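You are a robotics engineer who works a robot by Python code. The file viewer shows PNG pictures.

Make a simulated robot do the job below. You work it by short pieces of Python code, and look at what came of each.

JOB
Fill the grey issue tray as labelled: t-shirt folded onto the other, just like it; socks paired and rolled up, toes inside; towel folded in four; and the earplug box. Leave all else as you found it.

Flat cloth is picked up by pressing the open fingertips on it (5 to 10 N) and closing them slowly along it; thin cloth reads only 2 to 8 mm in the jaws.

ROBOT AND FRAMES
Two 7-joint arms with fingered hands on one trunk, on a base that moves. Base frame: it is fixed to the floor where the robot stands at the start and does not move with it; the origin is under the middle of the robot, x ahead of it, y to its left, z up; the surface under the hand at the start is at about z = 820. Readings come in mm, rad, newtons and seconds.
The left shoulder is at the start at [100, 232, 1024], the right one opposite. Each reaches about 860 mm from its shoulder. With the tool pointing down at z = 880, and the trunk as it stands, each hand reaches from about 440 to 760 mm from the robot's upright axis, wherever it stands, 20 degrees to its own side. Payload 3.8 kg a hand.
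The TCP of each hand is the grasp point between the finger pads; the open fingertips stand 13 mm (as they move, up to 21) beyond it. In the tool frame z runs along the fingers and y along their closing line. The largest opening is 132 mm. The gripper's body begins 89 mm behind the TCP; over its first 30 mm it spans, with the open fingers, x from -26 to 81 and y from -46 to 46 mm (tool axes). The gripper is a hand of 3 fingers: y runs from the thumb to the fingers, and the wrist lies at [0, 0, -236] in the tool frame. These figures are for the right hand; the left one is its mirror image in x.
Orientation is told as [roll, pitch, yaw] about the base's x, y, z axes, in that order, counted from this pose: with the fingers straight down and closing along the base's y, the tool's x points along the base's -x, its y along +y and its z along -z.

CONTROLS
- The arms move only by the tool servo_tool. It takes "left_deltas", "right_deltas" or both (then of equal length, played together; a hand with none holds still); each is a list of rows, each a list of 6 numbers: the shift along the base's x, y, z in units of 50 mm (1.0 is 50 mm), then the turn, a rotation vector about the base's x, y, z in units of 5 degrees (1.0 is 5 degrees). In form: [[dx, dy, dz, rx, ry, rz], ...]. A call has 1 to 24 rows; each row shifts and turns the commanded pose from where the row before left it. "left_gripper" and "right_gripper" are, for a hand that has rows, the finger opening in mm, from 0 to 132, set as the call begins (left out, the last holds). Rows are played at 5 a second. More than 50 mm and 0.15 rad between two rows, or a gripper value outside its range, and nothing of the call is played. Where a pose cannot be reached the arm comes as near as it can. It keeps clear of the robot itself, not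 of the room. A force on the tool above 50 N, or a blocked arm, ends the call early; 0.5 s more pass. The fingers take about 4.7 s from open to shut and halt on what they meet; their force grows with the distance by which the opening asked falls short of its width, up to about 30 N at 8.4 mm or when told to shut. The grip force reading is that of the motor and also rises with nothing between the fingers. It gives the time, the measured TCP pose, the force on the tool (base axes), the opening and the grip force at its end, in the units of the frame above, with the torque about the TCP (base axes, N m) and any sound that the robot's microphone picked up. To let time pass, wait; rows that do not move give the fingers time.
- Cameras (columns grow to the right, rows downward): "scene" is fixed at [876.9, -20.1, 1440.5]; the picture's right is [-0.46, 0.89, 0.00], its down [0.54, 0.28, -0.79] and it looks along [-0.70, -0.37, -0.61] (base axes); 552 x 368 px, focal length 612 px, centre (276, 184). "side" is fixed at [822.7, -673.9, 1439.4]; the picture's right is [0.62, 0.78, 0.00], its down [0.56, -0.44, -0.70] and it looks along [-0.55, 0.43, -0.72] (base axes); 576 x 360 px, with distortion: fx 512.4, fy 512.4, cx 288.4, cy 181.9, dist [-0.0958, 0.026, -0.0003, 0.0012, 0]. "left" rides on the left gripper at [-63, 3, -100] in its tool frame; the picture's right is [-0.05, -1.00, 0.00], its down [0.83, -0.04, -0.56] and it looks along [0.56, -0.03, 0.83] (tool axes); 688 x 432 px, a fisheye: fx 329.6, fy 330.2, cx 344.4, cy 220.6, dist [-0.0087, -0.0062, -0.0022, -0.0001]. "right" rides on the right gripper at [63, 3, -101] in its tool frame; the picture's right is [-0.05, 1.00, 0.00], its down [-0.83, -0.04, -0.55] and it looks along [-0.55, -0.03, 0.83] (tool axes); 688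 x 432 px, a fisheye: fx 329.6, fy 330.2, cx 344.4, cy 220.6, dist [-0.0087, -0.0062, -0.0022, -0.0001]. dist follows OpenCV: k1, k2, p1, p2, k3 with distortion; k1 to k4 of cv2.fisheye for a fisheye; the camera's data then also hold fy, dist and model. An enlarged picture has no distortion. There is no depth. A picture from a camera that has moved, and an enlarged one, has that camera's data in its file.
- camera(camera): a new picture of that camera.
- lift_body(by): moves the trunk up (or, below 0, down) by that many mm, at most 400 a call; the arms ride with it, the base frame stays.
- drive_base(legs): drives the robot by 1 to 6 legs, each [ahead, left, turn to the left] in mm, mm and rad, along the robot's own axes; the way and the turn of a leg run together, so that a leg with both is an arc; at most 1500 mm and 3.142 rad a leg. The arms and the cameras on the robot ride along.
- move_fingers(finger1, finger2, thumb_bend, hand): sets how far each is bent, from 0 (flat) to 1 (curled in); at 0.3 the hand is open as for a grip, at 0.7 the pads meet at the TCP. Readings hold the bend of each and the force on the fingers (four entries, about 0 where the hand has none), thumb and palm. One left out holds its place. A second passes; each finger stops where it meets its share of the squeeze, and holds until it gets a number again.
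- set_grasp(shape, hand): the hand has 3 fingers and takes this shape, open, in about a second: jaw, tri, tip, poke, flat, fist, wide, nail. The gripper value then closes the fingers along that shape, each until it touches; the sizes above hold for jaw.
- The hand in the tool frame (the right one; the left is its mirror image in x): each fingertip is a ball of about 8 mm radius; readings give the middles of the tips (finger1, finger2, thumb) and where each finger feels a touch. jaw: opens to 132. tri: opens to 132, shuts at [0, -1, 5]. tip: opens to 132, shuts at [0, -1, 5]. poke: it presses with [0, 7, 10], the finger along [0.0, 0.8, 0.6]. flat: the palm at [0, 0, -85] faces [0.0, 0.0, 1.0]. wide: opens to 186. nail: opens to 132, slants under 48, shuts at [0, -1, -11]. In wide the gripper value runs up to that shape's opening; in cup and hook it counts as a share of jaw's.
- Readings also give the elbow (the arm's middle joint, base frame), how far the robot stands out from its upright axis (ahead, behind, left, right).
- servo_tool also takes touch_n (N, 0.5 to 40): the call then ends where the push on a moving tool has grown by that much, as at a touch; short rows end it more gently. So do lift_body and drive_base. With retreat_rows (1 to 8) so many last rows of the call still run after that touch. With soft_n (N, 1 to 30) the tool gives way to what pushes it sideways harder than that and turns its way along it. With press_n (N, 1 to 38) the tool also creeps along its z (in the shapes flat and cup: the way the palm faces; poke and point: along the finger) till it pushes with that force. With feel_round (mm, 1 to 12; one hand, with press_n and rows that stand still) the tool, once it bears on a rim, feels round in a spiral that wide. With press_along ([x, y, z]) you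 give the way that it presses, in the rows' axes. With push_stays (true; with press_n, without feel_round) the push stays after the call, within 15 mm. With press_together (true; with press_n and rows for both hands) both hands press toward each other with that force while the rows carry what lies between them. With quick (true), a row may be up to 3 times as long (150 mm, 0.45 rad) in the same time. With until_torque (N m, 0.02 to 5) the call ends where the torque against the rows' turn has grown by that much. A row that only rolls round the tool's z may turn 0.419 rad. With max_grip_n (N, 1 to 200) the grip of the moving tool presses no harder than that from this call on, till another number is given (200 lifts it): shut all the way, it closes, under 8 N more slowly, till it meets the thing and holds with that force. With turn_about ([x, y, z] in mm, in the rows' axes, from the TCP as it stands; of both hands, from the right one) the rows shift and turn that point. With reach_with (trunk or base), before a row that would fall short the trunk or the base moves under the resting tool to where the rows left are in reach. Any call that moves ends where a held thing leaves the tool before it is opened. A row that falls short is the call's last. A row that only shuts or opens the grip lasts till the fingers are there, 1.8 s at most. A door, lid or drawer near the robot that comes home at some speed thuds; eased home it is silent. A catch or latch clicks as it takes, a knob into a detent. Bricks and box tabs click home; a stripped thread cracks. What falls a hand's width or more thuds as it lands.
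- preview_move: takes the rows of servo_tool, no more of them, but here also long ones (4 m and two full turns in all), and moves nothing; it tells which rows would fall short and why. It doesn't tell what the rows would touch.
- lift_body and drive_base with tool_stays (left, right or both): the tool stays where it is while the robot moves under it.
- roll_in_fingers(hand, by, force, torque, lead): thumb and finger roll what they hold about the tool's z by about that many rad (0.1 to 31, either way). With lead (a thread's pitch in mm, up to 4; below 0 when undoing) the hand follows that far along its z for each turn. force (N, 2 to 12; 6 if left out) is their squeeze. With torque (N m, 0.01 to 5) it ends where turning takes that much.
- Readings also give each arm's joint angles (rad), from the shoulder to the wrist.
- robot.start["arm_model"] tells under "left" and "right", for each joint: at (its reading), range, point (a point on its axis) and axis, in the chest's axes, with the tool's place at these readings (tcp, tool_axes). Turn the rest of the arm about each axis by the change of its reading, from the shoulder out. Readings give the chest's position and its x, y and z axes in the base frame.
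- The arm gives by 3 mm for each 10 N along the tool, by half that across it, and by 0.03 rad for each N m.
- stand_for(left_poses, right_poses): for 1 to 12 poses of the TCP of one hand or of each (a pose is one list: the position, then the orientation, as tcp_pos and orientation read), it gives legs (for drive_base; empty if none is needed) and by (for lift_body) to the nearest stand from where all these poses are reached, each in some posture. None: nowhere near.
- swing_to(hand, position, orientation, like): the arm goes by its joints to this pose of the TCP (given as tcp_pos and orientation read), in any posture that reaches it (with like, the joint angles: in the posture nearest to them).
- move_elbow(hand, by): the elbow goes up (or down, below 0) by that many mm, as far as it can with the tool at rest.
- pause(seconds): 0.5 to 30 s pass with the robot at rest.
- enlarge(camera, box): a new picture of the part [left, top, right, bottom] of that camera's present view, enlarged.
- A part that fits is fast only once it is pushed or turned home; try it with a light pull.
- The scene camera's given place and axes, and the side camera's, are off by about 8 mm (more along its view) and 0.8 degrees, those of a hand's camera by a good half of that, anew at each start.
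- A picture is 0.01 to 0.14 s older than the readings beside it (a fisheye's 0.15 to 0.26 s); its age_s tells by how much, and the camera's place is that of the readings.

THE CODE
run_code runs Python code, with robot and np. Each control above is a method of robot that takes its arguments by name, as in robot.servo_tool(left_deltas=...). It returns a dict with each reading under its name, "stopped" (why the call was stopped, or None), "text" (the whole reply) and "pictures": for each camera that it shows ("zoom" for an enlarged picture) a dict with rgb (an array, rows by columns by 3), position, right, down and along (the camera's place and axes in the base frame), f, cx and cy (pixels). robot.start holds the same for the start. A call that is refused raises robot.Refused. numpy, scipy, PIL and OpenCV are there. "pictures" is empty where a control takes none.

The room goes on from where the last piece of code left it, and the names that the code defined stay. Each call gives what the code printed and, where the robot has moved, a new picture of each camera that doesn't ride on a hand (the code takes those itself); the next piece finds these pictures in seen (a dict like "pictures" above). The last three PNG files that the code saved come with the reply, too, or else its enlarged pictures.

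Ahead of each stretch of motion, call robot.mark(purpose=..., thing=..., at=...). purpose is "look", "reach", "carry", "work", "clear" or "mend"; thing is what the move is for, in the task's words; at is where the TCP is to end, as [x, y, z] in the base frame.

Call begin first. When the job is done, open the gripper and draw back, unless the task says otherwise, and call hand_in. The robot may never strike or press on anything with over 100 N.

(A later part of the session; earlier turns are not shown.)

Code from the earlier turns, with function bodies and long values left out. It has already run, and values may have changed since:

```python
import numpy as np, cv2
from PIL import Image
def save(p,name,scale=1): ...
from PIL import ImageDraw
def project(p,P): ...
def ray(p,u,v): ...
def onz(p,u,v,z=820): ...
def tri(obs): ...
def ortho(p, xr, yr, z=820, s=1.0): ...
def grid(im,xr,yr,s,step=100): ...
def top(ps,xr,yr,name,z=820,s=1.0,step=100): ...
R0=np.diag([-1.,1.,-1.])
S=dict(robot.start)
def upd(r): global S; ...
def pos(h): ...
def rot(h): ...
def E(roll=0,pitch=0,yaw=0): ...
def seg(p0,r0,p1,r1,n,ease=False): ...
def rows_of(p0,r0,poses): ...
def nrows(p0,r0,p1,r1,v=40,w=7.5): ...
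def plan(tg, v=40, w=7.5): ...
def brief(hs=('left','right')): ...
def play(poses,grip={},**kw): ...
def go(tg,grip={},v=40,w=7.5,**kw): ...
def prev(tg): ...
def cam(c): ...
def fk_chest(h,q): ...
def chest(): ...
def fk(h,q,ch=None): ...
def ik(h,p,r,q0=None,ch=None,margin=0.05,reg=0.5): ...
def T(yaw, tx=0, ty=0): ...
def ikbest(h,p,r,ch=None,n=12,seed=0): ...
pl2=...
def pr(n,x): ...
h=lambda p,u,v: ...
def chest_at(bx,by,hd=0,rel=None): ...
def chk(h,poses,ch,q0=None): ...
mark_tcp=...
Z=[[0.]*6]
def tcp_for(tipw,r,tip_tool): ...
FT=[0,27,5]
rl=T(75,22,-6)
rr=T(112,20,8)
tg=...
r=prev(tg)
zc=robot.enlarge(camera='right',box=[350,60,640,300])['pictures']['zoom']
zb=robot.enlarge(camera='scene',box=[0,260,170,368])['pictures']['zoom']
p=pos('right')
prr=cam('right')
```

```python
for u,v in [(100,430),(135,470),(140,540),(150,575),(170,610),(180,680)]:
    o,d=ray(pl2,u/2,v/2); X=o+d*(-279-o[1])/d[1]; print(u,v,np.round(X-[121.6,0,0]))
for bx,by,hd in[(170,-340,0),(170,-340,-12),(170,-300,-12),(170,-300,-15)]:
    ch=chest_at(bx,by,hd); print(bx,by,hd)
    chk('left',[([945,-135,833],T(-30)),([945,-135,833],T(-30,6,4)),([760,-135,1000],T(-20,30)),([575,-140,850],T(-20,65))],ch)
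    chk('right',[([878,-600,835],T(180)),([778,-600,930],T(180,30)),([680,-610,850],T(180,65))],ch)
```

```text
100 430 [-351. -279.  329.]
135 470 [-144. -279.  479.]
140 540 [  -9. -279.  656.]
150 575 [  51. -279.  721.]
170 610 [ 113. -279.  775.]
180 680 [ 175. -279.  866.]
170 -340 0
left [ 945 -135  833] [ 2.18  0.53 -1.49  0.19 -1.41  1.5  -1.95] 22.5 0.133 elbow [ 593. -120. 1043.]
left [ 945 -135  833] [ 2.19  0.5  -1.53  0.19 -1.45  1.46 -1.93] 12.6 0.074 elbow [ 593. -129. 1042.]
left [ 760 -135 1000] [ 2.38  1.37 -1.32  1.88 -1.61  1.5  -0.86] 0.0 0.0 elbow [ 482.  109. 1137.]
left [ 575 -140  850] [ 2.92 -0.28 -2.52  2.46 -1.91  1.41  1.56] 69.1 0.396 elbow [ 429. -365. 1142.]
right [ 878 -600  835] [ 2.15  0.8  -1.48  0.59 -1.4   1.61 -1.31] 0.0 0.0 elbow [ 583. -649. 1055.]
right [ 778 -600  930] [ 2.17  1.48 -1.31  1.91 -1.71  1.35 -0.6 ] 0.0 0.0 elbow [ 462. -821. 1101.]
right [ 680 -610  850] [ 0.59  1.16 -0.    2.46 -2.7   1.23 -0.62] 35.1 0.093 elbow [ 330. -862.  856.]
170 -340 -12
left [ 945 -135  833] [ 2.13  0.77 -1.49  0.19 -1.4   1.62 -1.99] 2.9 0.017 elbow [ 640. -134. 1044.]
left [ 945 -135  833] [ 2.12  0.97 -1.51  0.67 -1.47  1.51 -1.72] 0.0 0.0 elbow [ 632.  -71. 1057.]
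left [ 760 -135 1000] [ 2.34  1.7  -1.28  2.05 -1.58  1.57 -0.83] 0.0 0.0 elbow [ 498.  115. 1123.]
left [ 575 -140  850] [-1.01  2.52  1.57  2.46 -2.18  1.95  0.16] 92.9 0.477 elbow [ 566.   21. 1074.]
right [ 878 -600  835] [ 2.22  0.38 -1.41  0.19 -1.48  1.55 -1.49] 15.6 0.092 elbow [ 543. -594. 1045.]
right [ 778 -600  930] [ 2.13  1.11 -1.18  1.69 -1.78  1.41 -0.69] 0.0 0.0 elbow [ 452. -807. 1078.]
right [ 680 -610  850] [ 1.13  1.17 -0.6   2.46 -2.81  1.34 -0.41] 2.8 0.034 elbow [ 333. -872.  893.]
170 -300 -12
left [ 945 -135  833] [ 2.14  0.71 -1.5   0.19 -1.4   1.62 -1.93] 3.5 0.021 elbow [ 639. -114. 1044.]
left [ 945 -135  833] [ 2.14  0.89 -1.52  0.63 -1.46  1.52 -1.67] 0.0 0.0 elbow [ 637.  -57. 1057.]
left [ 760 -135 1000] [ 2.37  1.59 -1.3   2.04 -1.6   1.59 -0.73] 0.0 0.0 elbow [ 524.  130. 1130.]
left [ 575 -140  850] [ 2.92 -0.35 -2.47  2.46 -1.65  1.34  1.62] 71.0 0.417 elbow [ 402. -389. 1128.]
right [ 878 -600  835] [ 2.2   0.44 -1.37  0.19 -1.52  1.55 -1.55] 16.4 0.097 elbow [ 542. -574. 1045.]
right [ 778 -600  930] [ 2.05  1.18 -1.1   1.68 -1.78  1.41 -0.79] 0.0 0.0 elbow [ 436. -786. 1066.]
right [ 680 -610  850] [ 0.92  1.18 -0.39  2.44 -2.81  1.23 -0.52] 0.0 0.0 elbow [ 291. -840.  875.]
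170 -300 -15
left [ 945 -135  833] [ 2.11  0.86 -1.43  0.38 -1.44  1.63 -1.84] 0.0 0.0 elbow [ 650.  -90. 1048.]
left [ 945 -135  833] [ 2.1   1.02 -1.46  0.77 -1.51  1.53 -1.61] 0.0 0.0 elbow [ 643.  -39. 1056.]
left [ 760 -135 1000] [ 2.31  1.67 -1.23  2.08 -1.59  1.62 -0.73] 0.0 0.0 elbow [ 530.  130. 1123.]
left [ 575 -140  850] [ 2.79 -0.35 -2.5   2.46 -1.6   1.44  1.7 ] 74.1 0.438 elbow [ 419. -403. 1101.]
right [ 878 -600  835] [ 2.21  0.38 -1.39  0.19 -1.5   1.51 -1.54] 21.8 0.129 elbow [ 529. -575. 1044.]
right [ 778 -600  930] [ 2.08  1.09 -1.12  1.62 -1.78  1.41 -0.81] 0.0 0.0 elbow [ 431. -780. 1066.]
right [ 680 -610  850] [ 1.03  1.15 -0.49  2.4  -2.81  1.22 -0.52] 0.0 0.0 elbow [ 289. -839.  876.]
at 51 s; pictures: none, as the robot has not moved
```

```python
def drive_to(x,y,hd,**kw):
    bx,by,bh=S['robot x, y, heading']; th=np.radians(hd)-bh
    d=np.array([x-bx,y-by]); a=-(bh+th/2); v=np.array([[np.cos(a),-np.sin(a)],[np.sin(a),np.cos(a)]])@d
    if abs(th)>1e-3: v=v*(th/2)/np.sin(th/2)
    r=upd(robot.drive_base(legs=[[float(v[0]),float(v[1]),float(th)]],**kw))
    if r['stopped']: print('DRIVE STOPPED',r['stopped'])
    return r
ch=chest_at(172,-335,-8)
chk('left',[([955,-145,833],T(-30,8,5)),([955,-145,880],T(-30,8,5))],ch)
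chk('right',[([883,-598,835],T(180,7)),([883,-598,880],T(180,7))],ch)
robot.mark(purpose='reach',thing='t-shirt far sleeve and hem corner',at=[950,-145,885])
drive_to(172,-335,-8); brief()
tg={'left':[([950,-143,885],T(-30,9,5))],'right':[([880,-598,885],T(180,8))]}
r=prev(tg)
if 'fall short' not in r['text']:
    go(tg,grip={'left':30,'right':30},v=35); brief()
    pl=cam('left'); prr=cam('right')
    mark_tcp(pl,'left',(800,1060),(-280,-20),'a.png',z=820); mark_tcp(prr,'right',(740,1000),(-700,-440),'b.png',z=823)
```

```text
left [ 955 -145  833] [ 2.15  0.69 -1.49  0.33 -1.51  1.5  -1.85] 0.0 0.0 elbow [ 627. -122. 1047.]
left [ 955 -145  880] [ 2.22  0.64 -1.41  0.19 -1.6   1.58 -1.93] 1.6 0.01 elbow [ 623. -143. 1068.]
right [ 883 -598  835] [ 2.19  0.59 -1.48  0.46 -1.42  1.49 -1.37] 0.0 0.0 elbow [ 557. -630. 1052.]
right [ 883 -598  880] [ 2.27  0.5  -1.48  0.24 -1.41  1.58 -1.48] 0.0 0.0 elbow [ 559. -597. 1071.]
left [ 947.4 -275.2  894.8] [-23.    0.   66.5] F [0.0, 0.6, 0.4] open 41.6 grip 0.2 ff [0.1, 0.0, 0.1, 0.0, 0.1, 0.0] q [2.227, 0.883, -1.445, 0.949, -1.497, 1.267, 0.307] elb [617.9, -69.3, 1082.9]
right [ 755.5 -699.   949.4] [-7.7  1.2 91.8] F [0.3, 0.3, 0.0] open 40.3 grip 0.1 ff [0.0, 0.1, 0.0, 0.0, 0.0, 0.0] q [2.339, 1.243, -1.47, 1.323, -1.361, 1.628, 0.421] elb [450.1, -800.0, 1125.2]
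t 52.7 stopped None base [170.9, -334.3, -0.143] chest [224.3, -341.8, 1011.8] [-311.0, 171.0]
every row is in reach
left fingertips at the last pose, as now bent (base frame): [[975.0, -124.0, 886.0], [954.0, -112.0, 884.0], [936.0, -168.0, 877.0]]
right fingertips at the last pose, as now bent (base frame): [[892.0, -627.0, 881.0], [869.0, -626.0, 877.0], [880.0, -569.0, 881.0]]
left [ 950.1 -144.2  885.2] [  9.   -5.  -30.8] F [0.2, 0.3, 0.6] open 29.8 grip 0.0 ff [0.0, 0.1, 0.0, 0.1, 0.0, 0.0] q [2.231, 0.764, -1.485, 0.428, -1.527, 1.573, -1.812] elb [623.1, -105.9, 1076.0]
right [ 880.  -598.9  885.6] [-1.000e-01  8.000e+00 -1.799e+02] F [0.3, 0.1, 0.1] open 30.2 grip 0.1 ff [0.0, 0.0, 0.0, 0.0, 0.0, 0.0] q [2.26, 0.597, -1.419, 0.44, -1.464, 1.569, -1.377] elb [553.0, -628.1, 1076.1]
t 56.0 stopped None base [171.4, -334.2, -0.143] chest [224.4, -342.1, 1011.8] [-311.0, 171.0]
at 56 s; pictures: scene, side, a.png, b.png
```

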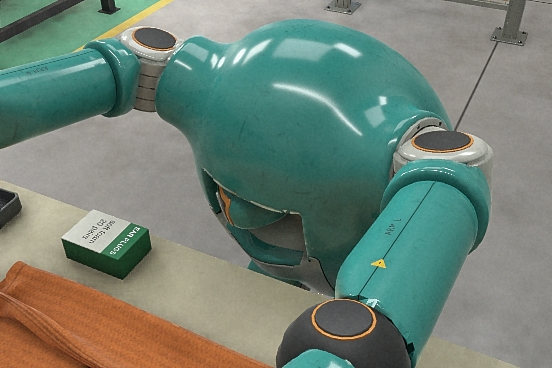

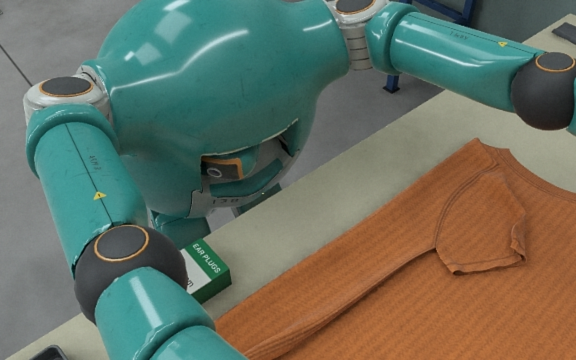

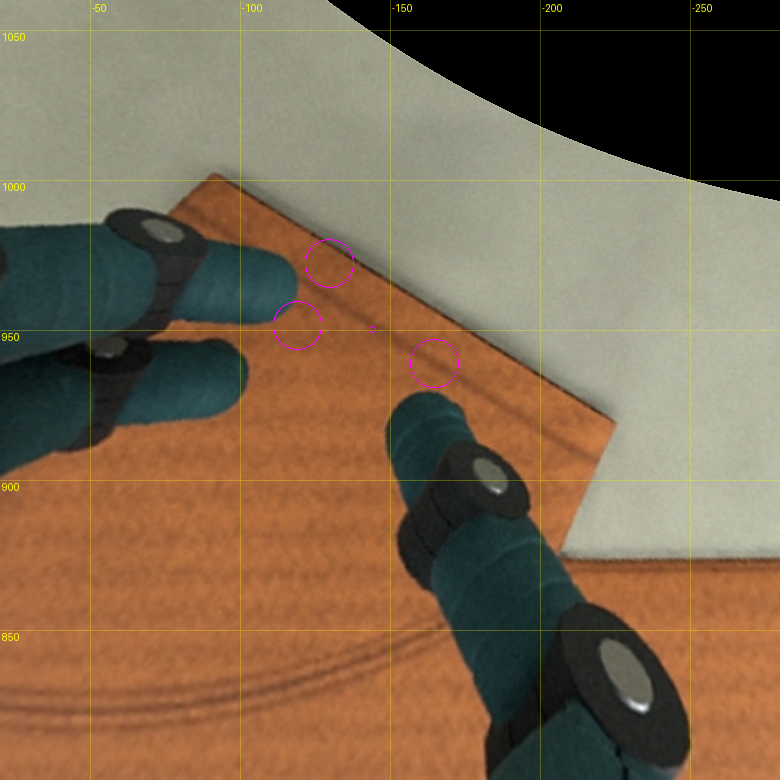

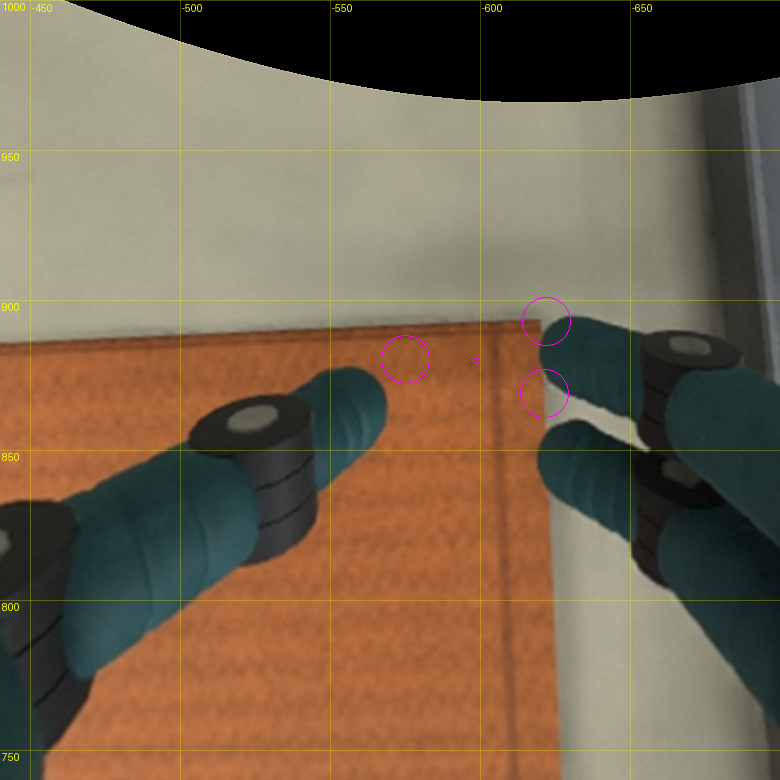

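```python
def tipsw(hn):
    Rm=rot(hn).as_matrix()@R0
    return [pos(hn)+Rm@np.array(t) for t in S[hn+'_fingertips']]
for hn,nm in(('left','a.png'),('right','b.png')):
    z=robot.enlarge(camera=hn,box=[244,110,444,260])['pictures']['zoom']
    I=Image.fromarray(np.asarray(z['rgb']).astype(np.uint8)).resize((z['rgb'].shape[1]*2,z['rgb'].shape[0]*2)); D=ImageDraw.Draw(I)
    for t in tipsw(hn):
        u,v,_=project(z,t); rr_=8*z['f']/((t-z['position'])@z['along'])*2; print(hn,round(float(u)*2),round(float(v)*2),rr_)
        D.ellipse([u*2-rr_,v*2-rr_,u*2+rr_,v*2+rr_],outline=(255,0,255))
    I.save(nm)
```

```text
left 264 650 145.0554006054126
left 313 995 130.2057122092447
left 1090 879 137.11855660705277
right 1109 612 146.73010350530822
right 1073 978 131.4461947306729
right 284 865 138.7225584480325
at 56 s; pictures: a.png, b.png
```

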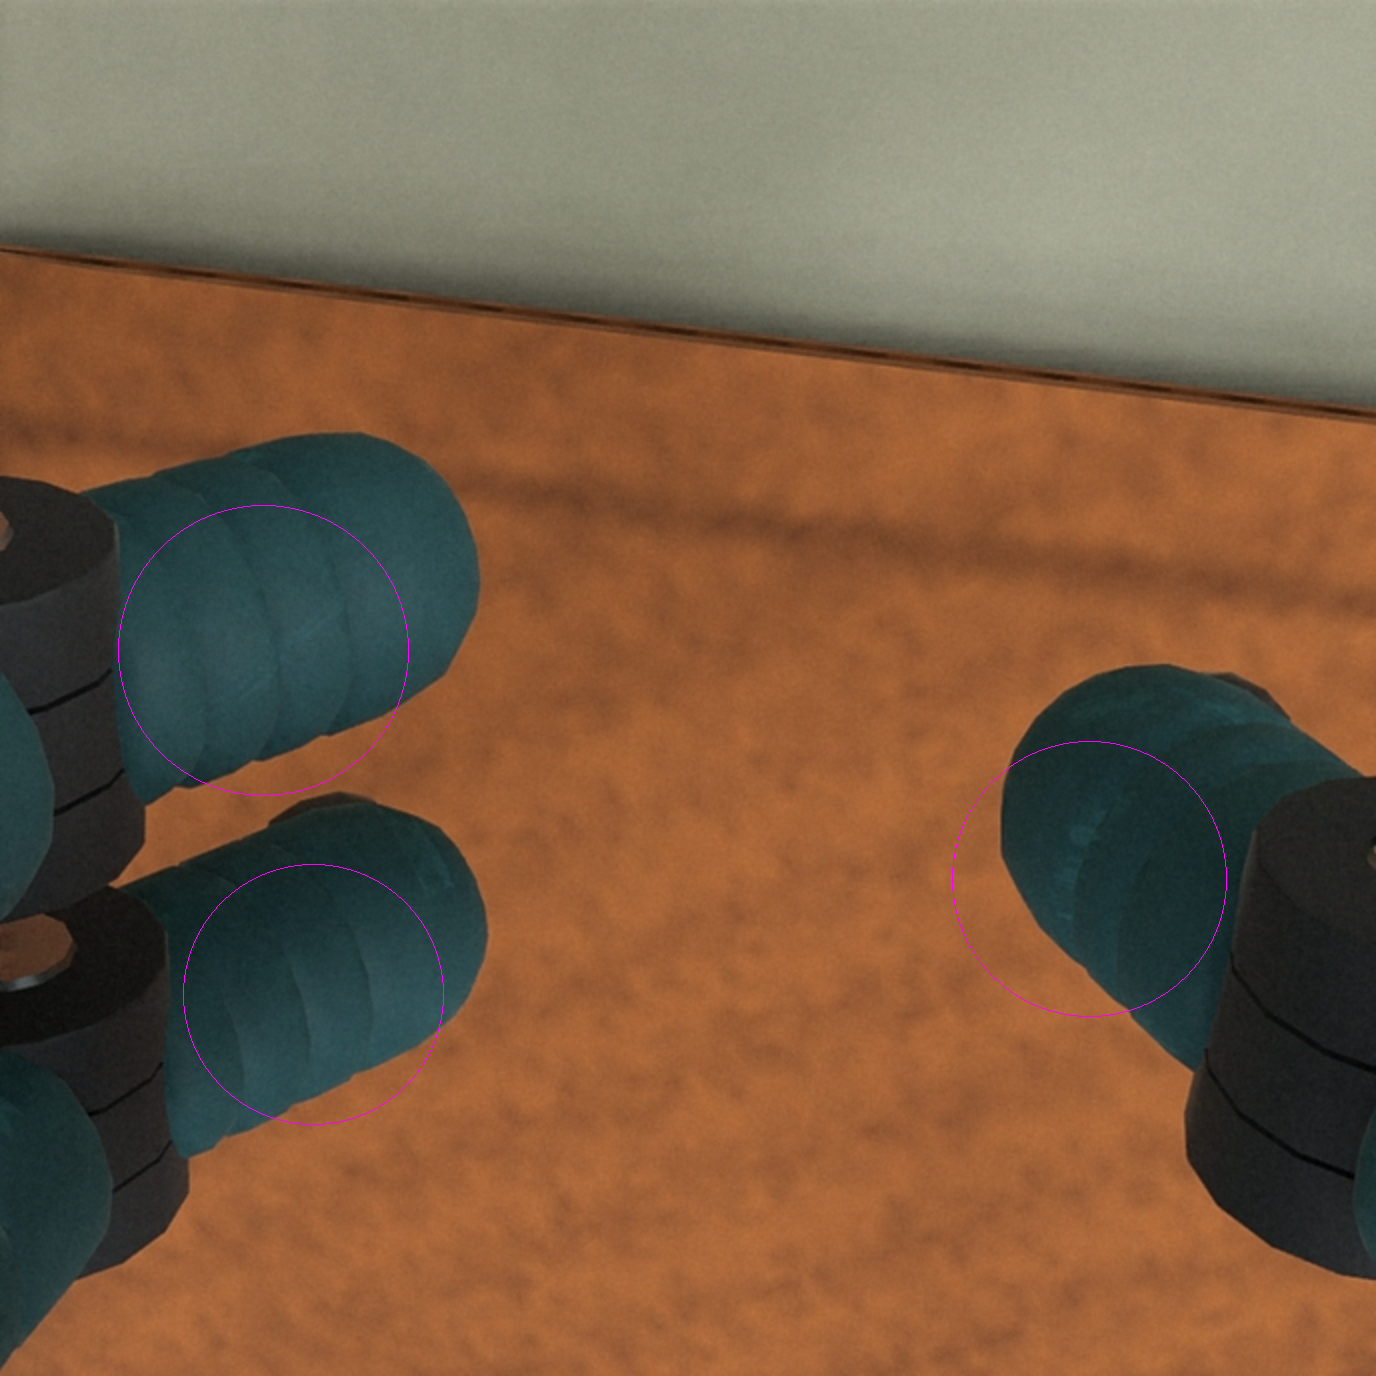

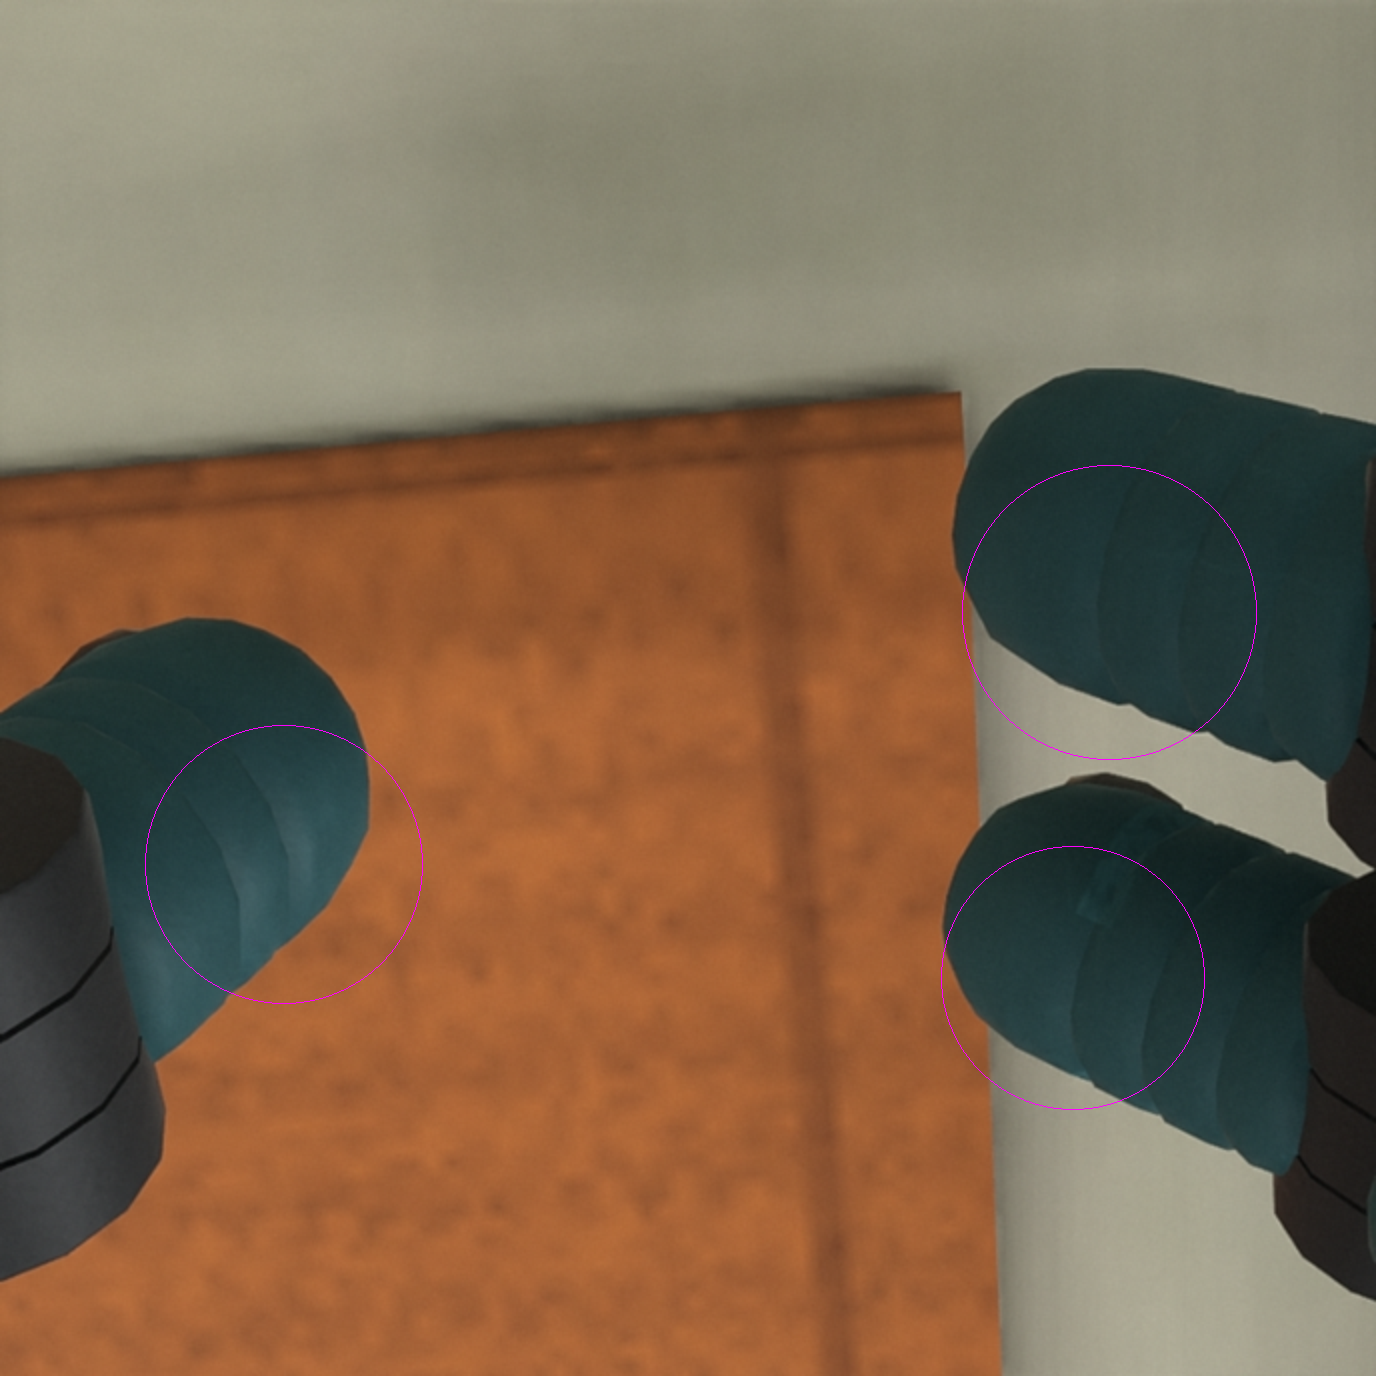

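```python
COR={'left':(4.3,-3.2),'right':(4.8,1.5)}
def fixp(p,c):
    p=dict(p)
    if c in COR:
        Rm=rot(c).as_matrix()@R0
        sx=-1 if c=='left' else 1
        dn=Rm@np.array([-0.83*sx,-0.04,-0.55]); rt_=Rm@np.array([-0.05,sx*1.0,0])
        p['position']=np.array(p['position'])+COR[c][0]*dn+COR[c][1]*rt_
    return p
def cam(c): return fixp(robot.camera(camera=c)['pictures'][c],c)
def zoom(c,box): return fixp(robot.enlarge(camera=c,box=box)['pictures']['zoom'],c)
def press(hs,n=7,tries=4,**kw):
    for i in range(tries):
        upd(robot.servo_tool(**{h+'_deltas':Z*4 for h in hs},press_n=n,**kw))
        if all(S[h+'_wrist_force'][2]>0.6*n for h in hs): return True
    return False
go({'left':[([951,-140,839],T(-30,7,4))],'right':[([876,-586,843],T(180,6))]},v=16)
ok=press(['left','right'],press_along=[0,0,-1]); brief()
if ok:
    upd(robot.servo_tool(left_deltas=Z*8,right_deltas=[[0,14/5/50,0,0,0,0]]*5+Z*3,press_n=7,press_along=[0,0,-1],left_gripper=0,right_gripper=0)); brief()
    print(S['left_fingertips'],S['right_fingertips'])
    save(cam('left'),'a.png',2); save(cam('right'),'b.png',2)
```

```text
left [ 950.8 -140.5  832.7] [  6.7  -4.5 -30.1] F [0.2, -0.3, 5.6] open 30.0 grip 0.1 ff [0.0, 0.1, 0.0, 0.1, 0.1, 0.0] q [2.143, 0.742, -1.468, 0.387, -1.506, 1.513, -1.829] elb [626.9, -107.0, 1047.0]
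right [ 875.6 -585.7  835. ] [   0.3    6.2 -179.9] F [0.5, -0.2, 5.8] open 30.4 grip 0.0 ff [0.0, 0.0, 0.0, 0.1, 0.0, 0.0] q [2.189, 0.581, -1.428, 0.496, -1.471, 1.52, -1.325] elb [556.0, -629.0, 1050.9]
t 58.4 stopped None base [171.4, -334.3, -0.143] chest [223.8, -341.8, 1012.0] [-311.0, 171.0]
left [ 950.8 -139.8  832.1] [  6.9  -4.4 -30.1] F [-0.8, -0.1, 6.0] open 0.0 grip 29.8 ff [0.0, 0.0, 0.0, 0.1, 0.1, 0.0] q [2.143, 0.738, -1.468, 0.38, -1.508, 1.513, -1.833] elb [627.0, -108.0, 1047.1]
right [ 875.2 -572.5  835.7] [   0.2    6.2 -179.9] F [-0.3, -0.5, 6.1] open 0.0 grip 29.6 ff [0.1, 0.0, 0.0, 0.0, 0.0, 0.0] q [2.194, 0.562, -1.428, 0.499, -1.471, 1.52, -1.3] elb [557.0, -623.1, 1050.9]
t 60.5 stopped None base [171.4, -334.2, -0.143] chest [223.6, -341.8, 1012.0] [-311.0, 171.0]
[[-12.0, 3.0, 5.0], [12.6, 5.0, 6.3], [0.2, -6.9, 4.4]] [[12.5, -2.7, 3.2], [-11.4, 6.6, 5.0], [0.0, -3.4, 3.2]]
at 61 s; pictures: scene, side, a.png, b.png
```

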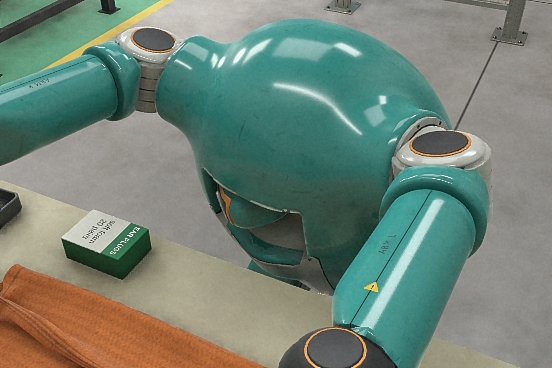

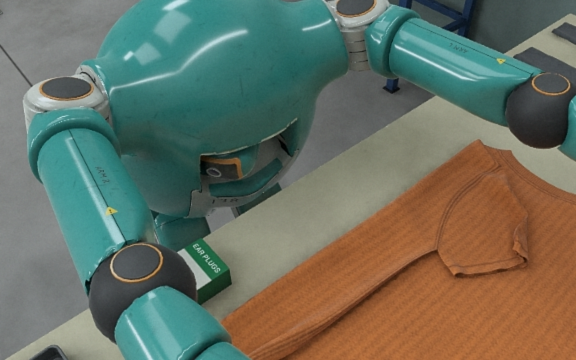

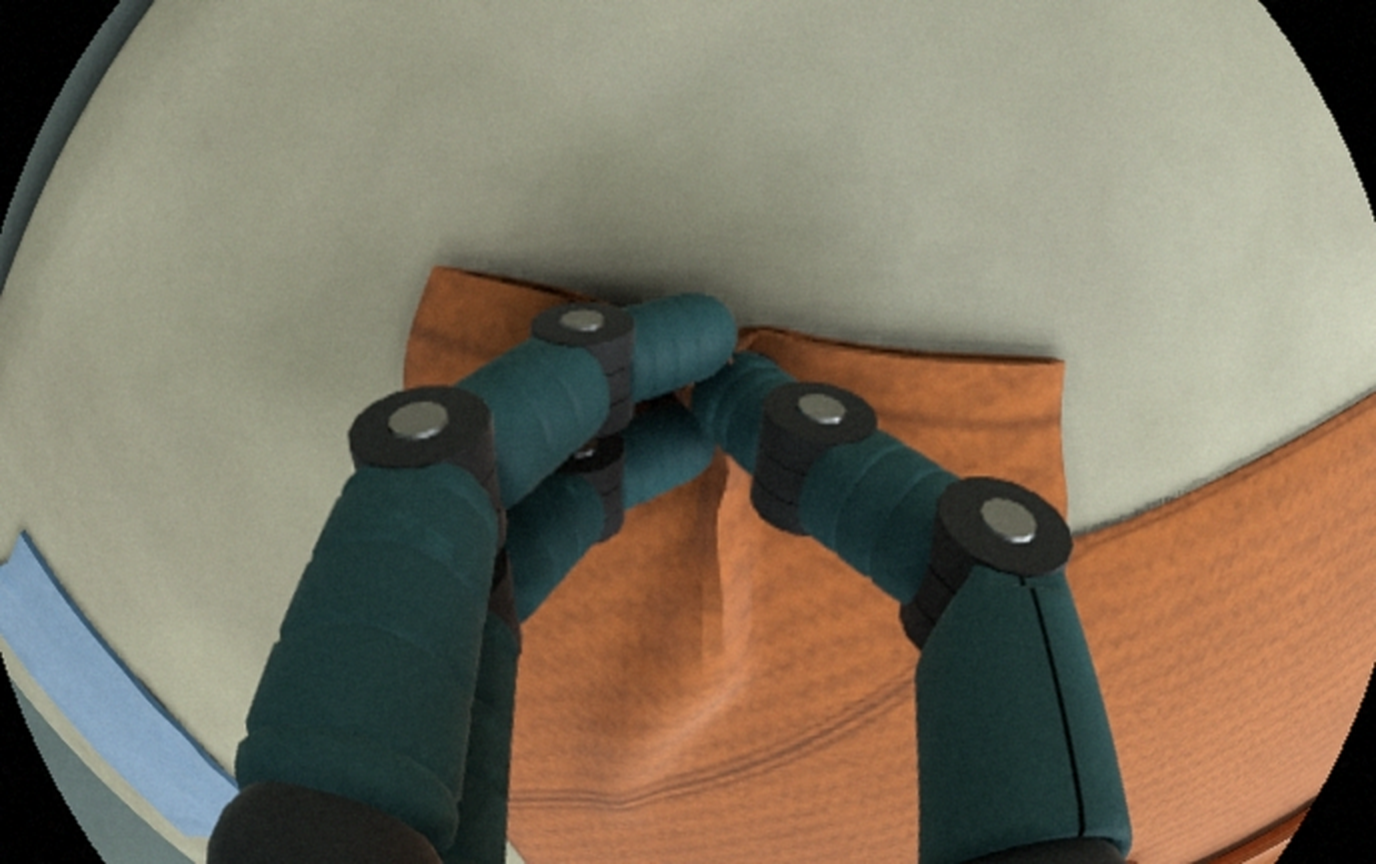

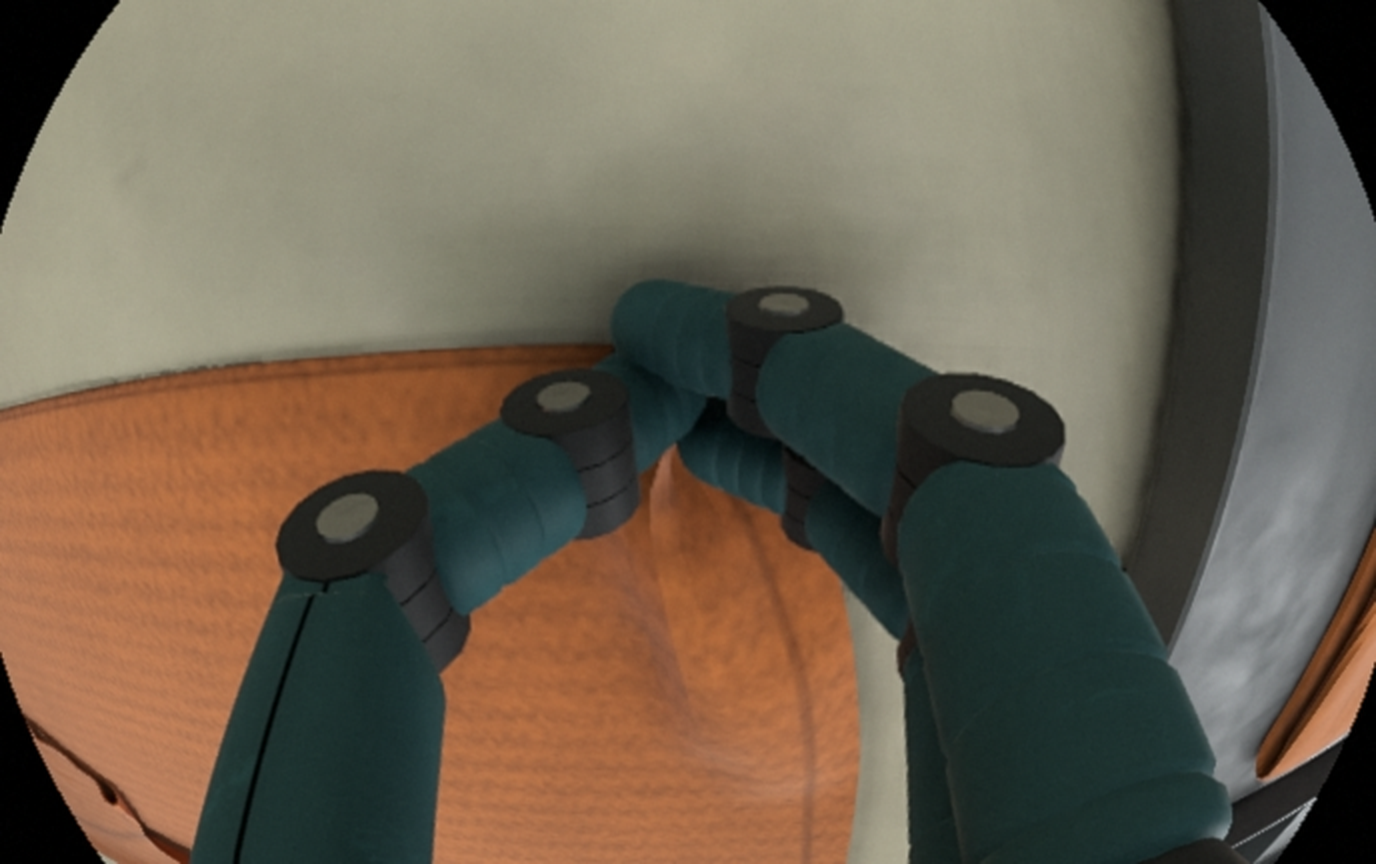

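```python
robot.mark(purpose='work',thing='t-shirt (fold far side)',at=[583,-140,854])
tg={'left':[([940,-140,868],T(-30,9,3)),([885,-140,950],T(-30,16)),([768,-140,1000],T(-30,26))],
    'right':[([872,-573,860],T(180,9)),([842,-574,900],T(180,16)),([780,-576,924],T(180,26))]}
r=prev(tg)
ch=chest_at(30,-335,0)
chk('left',[([768,-140,1000],T(-30,26)),([650,-140,950],T(-30,42)),([583,-140,854],T(-30,55))],ch)
chk('right',[([780,-576,924],T(180,26)),([718,-578,900],T(180,42)),([683,-580,854],T(180,55))],ch)
if 'fall short' not in r['text']:
    go(tg,v=[12,25,28]); brief()
    save(cam('left'),'a.png',2); save(cam('right'),'b.png',2)
```

```text
every row is in reach
left fingertips at the last pose, as now bent (base frame): [[781.0, -143.0, 997.0], [764.0, -129.0, 987.0], [767.0, -146.0, 991.0]]
right fingertips at the last pose, as now bent (base frame): [[793.0, -573.0, 923.0], [772.0, -582.0, 910.0], [782.0, -571.0, 917.0]]
left [ 768 -140 1000] [ 2.32  0.95 -1.27  1.03 -1.68  1.51 -1.49] 0.0 0.0 elbow [ 420.    5. 1118.]
left [ 650 -140  950] [ 2.12  1.36 -1.22  2.03 -1.97  1.38 -0.88] 0.0 0.0 elbow [ 353.  123. 1090.]
left [ 583 -140  854] [ 1.81  1.41 -1.29  2.46 -2.59  1.41 -0.45] 0.0 0.0 elbow [ 334.  150. 1035.]
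right [ 780 -576  924] [ 2.22  1.04 -1.39  1.11 -1.64  1.32 -0.99] 0.0 0.0 elbow [ 413. -710. 1091.]
right [ 718 -578  900] [ 2.07  1.35 -1.35  1.79 -2.01  1.13 -0.51] 0.0 0.0 elbow [ 355. -795. 1076.]
right [ 683 -580  854] [ 1.85  1.45 -1.34  2.1  -2.52  1.07 -0.13] 0.0 0.0 elbow [ 327. -825. 1044.]
left [ 768.2 -139.6  996.7] [ 13.7 -22.7 -32.7] F [0.6, 0.5, 0.5] open 0.0 grip 29.5 ff [0.0, 0.1, 0.0, 0.0, 0.0, 0.1] q [2.379, 1.536, -1.339, 1.918, -1.546, 1.566, -1.033] elb [510.0, 106.0, 1131.9]
right [ 780.7 -574.8  920.2] [-1.000e-01  2.600e+01  1.798e+02] F [0.4, 0.2, -0.3] open 0.0 grip 30.1 ff [0.1, 0.0, 0.0, 0.0, 0.0, 0.0] q [2.25, 1.169, -1.377, 1.698, -1.656, 1.356, -0.648] elb [468.9, -788.0, 1105.1]
t 64.0 stopped None base [171.4, -334.3, -0.143] chest [224.6, -341.7, 1011.4] [-311.0, 171.0]
at 66 s; pictures: scene, side, a.png, b.png
```

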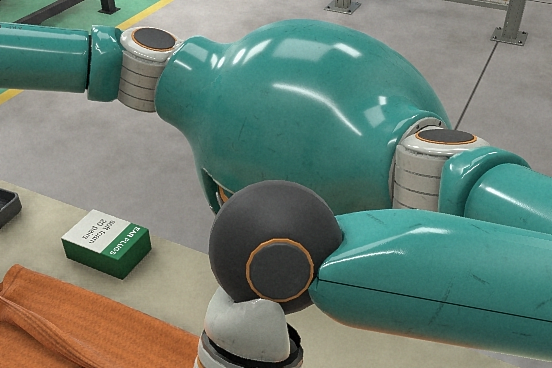

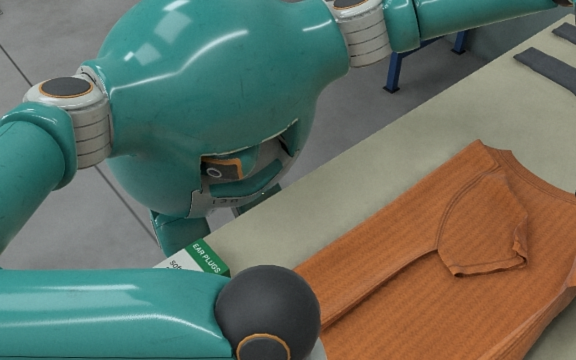

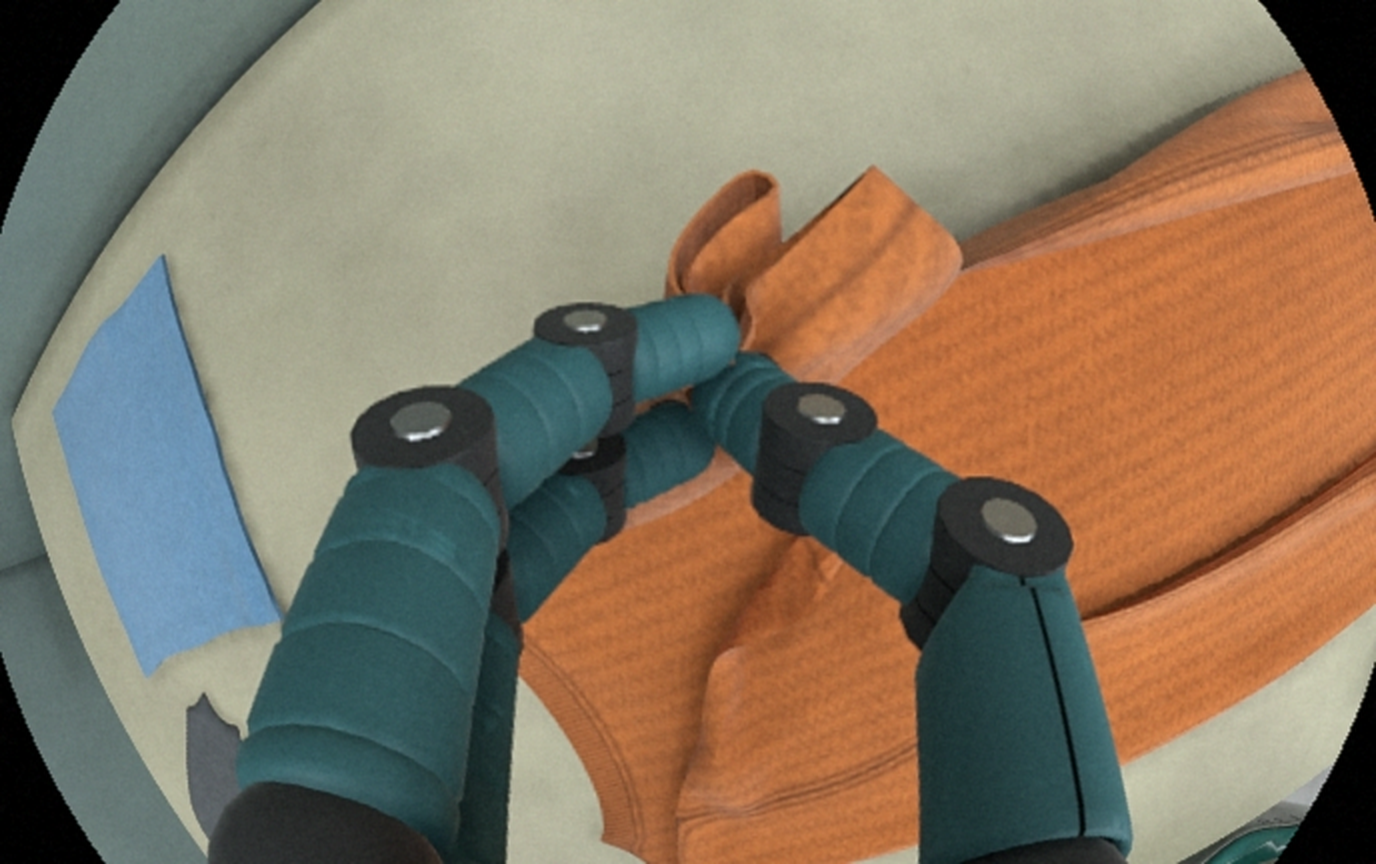

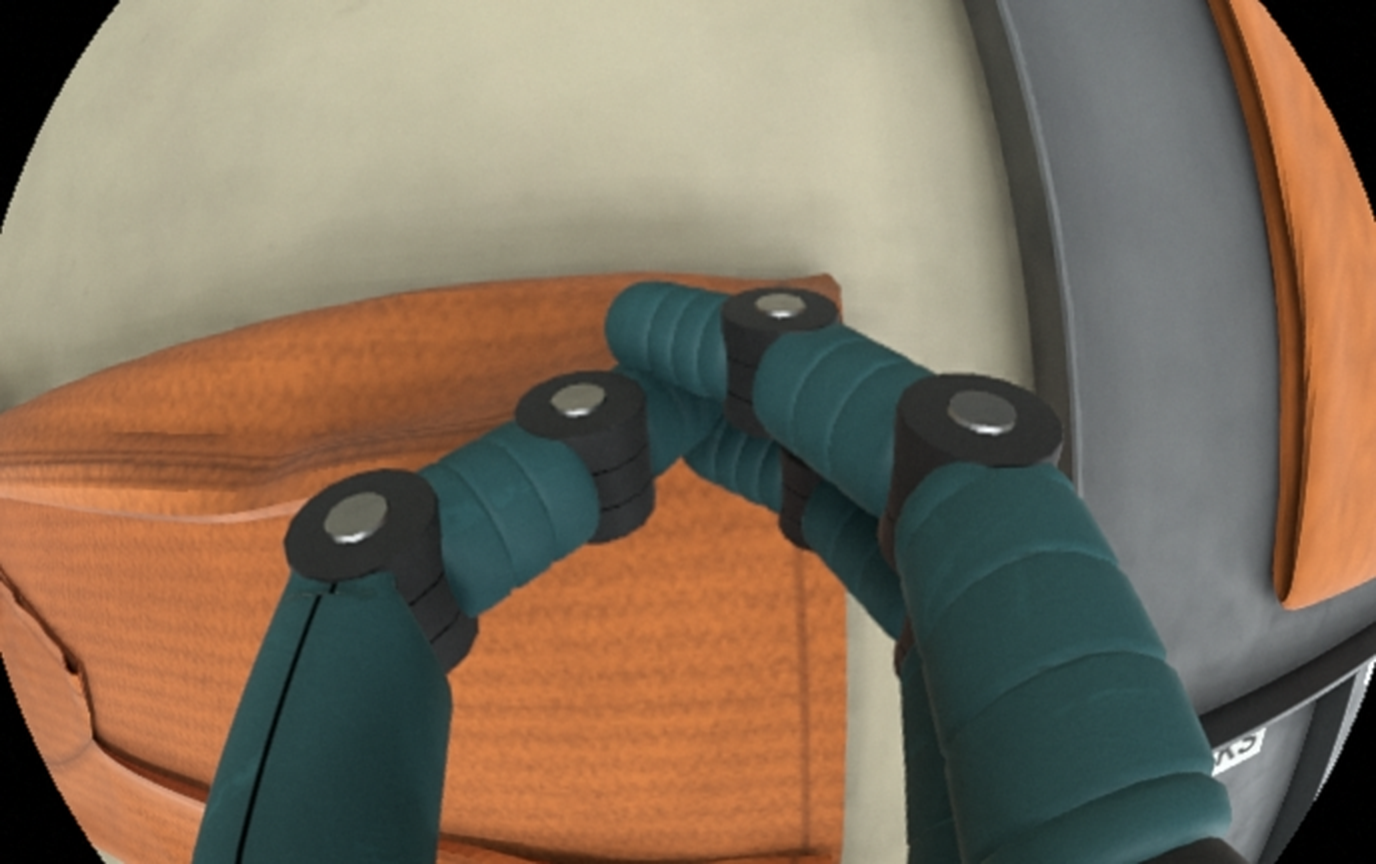

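```python
for st in [(135,-520,0),(150,-520,-3)]:
    ch=chest_at(*st); print(st)
    q=chk('left',[([768,-140,1000],T(-30,26)),([650,-140,950],T(-30,30)),([583,-140,854],T(-30,32))],ch)
    chk('left',[([760,-605,835],T(0,0,-5)),([755,-450,990],T(0,15,5)),([750,-290,1130],T(0,35,15))],ch,q)
    q=chk('right',[([780,-576,924],T(180,26)),([718,-578,900],T(180,42)),([683,-580,854],T(180,55))],ch)
    chk('right',[([520,-610,835],T(180)),([515,-450,990],T(180,0,20)),([510,-290,1130],T(180,0,45))],ch,q)
```

```text
(135, -520, 0)
left [ 768 -140 1000] [ 2.3   1.56 -1.35  1.51 -1.5   1.46 -1.61] 0.0 0.0 elbow [ 403.  -28. 1120.]
left [ 650 -140  950] [ 2.25  1.96 -1.39  2.11 -1.53  1.29 -1.4 ] 0.0 0.0 elbow [ 285.   21. 1106.]
left [ 583 -140  854] [ 2.13  2.19 -1.6   2.44 -1.8   1.   -1.24] 0.0 0.0 elbow [ 213.   27. 1097.]
left [ 760 -605  835] [ 2.28  0.3  -1.43  0.67 -1.34  1.53 -0.71] 0.0 0.0 elbow [ 544. -378. 1058.]
left [ 755 -450  990] [ 2.49  0.81 -1.44  1.29 -1.45  1.68 -0.56] 0.0 0.0 elbow [ 524. -231. 1157.]
left [ 750 -290 1130] [ 2.68  1.2  -1.44  1.56 -1.68  1.76 -0.73] 0.0 0.0 elbow [ 453. -125. 1200.]
right [ 780 -576  924] [ 2.33  0.88 -1.41  1.53 -1.7   1.44 -0.39] 0.0 0.0 elbow [ 534. -838. 1114.]
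right [ 718 -578  900] [ 2.26  0.98 -1.43  2.05 -2.08  1.48  0.05] 0.0 0.0 elbow [ 525. -874. 1100.]
right [ 683 -580  854] [ 2.15  0.93 -1.55  2.3  -2.5   1.64  0.34] 0.0 0.0 elbow [ 536. -867. 1060.]
right [ 520 -610  835] [ 2.09  1.07 -1.23  2.24 -1.39  1.58  0.08] 0.0 0.0 elbow [ 516. -909. 1063.]
right [ 515 -450  990] [ 2.33  0.8  -1.02  1.92 -1.21  1.49  0.17] 0.0 0.0 elbow [ 537. -815. 1122.]
right [ 510 -290 1130] [ 2.49  0.53 -0.92  1.54 -1.28  1.24  0.16] 0.0 0.0 elbow [ 528. -721. 1159.]
(150, -520, -3)
left [ 768 -140 1000] [ 2.3   1.69 -1.36  1.62 -1.49  1.47 -1.58] 0.0 0.0 elbow [ 407.  -20. 1118.]
left [ 650 -140  950] [ 2.28  2.1  -1.41  2.19 -1.52  1.31 -1.4 ] 0.0 0.0 elbow [ 285.   20. 1100.]
left [ 583 -140  854] [ 1.11  2.52 -0.88  2.46 -1.58  0.47 -1.25] 3.1 0.017 elbow [ 230.  -53. 1225.]
left [ 760 -605  835] [ 2.18  0.45 -1.26  0.95 -1.51  1.59 -0.54] 0.0 0.0 elbow [ 581. -346. 1042.]
left [ 755 -450  990] [ 2.36  0.9  -1.23  1.44 -1.56  1.81 -0.47] 0.0 0.0 elbow [ 559. -219. 1129.]
left [ 750 -290 1130] [ 2.53  1.27 -1.2   1.66 -1.76  1.92 -0.7 ] 0.0 0.0 elbow [ 489. -118. 1173.]
right [ 780 -576  924] [ 2.34  0.82 -1.41  1.53 -1.7   1.44 -0.37] 0.0 0.0 elbow [ 537. -840. 1116.]
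right [ 718 -578  900] [ 2.28  0.92 -1.43  2.05 -2.08  1.48  0.07] 0.0 0.0 elbow [ 529. -874. 1102.]
right [ 683 -580  854] [ 2.17  0.86 -1.56  2.3  -2.49  1.65  0.36] 0.0 0.0 elbow [ 541. -866. 1061.]
right [ 520 -610  835] [ 2.09  0.99 -1.22  2.24 -1.4   1.59  0.1 ] 0.0 0.0 elbow [ 522. -909. 1060.]
right [ 515 -450  990] [ 2.34  0.73 -1.01  1.92 -1.22  1.5   0.18] 0.0 0.0 elbow [ 541. -815. 1121.]
right [ 510 -290 1130] [ 2.51  0.46 -0.9   1.53 -1.29  1.24  0.17] 0.0 0.0 elbow [ 530. -721. 1158.]
at 66 s; pictures: none, as the robot has not moved
```

```python
drive_to(130,-505,0,tool_stays='both'); brief()
tg={'left':[([665,-140,945],T(-30,27)),([586,-140,854],T(-30,27))],
    'right':[([724,-577,900],T(180,42)),([686,-579,854],T(180,55))]}
r=prev(tg)
if 'fall short' not in r['text']:
    go(tg,v=[24,18]); brief()
    pl=cam('left'); prr=cam('right')
    top([pl],(440,900),(-400,150),'a.png',s=2,z=824,step=50); top([prr],(440,900),(-700,-200),'b.png',s=2,z=826,step=50)
    save(prr,'c.png',1.5)
```

```text
left [ 768.9 -141.1  996. ] [ 13.7 -22.5 -32.5] F [0.4, 0.4, 0.1] open 0.0 grip 29.9 ff [0.1, 0.0, 0.0, 0.1, 0.1, 0.1] q [2.274, 1.532, -1.325, 1.518, -1.524, 1.459, -1.567] elb [407.9, -18.9, 1117.0]
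right [ 780.7 -576.2  920.2] [-1.000e-01  2.580e+01  1.798e+02] F [0.1, 0.0, 0.2] open 0.0 grip 30.0 ff [0.0, 0.1, 0.0, 0.1, 0.0, 0.0] q [2.32, 0.901, -1.421, 1.522, -1.698, 1.424, -0.419] elb [525.9, -832.9, 1111.0]
t 74.8 stopped None base [131.6, -506.8, -0.011] chest [183.3, -505.2, 1011.4] [-310.0, 171.0]
every row is in reach
left fingertips at the last pose, as now bent (base frame): [[599.0, -144.0, 855.0], [582.0, -130.0, 845.0], [585.0, -146.0, 849.0]]
right fingertips at the last pose, as now bent (base frame): [[696.0, -576.0, 862.0], [684.0, -586.0, 841.0], [689.0, -578.0, 852.0]]
left [ 585.7 -141.1  854.2] [ 14.1 -23.  -32.9] F [0.9, 0.5, 0.3] open 0.0 grip 30.2 ff [0.0, 0.0, 0.0, 0.0, 0.0, 0.1] q [1.986, 2.086, -1.396, 2.386, -1.679, 1.086, -1.23] elb [244.1, 39.1, 1105.1]
right [ 686.3 -579.8  853.4] [   0.    54.9 -180. ] F [0.7, 0.2, 0.1] open 0.0 grip 30.4 ff [0.0, 0.0, 0.0, 0.1, 0.0, 0.0] q [2.192, 0.979, -1.609, 2.297, -2.494, 1.571, 0.349] elb [523.0, -864.9, 1072.0]
t 78.6 stopped None base [131.6, -506.9, -0.011] chest [183.6, -505.5, 1010.3] [-310.0, 171.0]
at 80 s; pictures: scene, side, a.png, b.png, c.png
```

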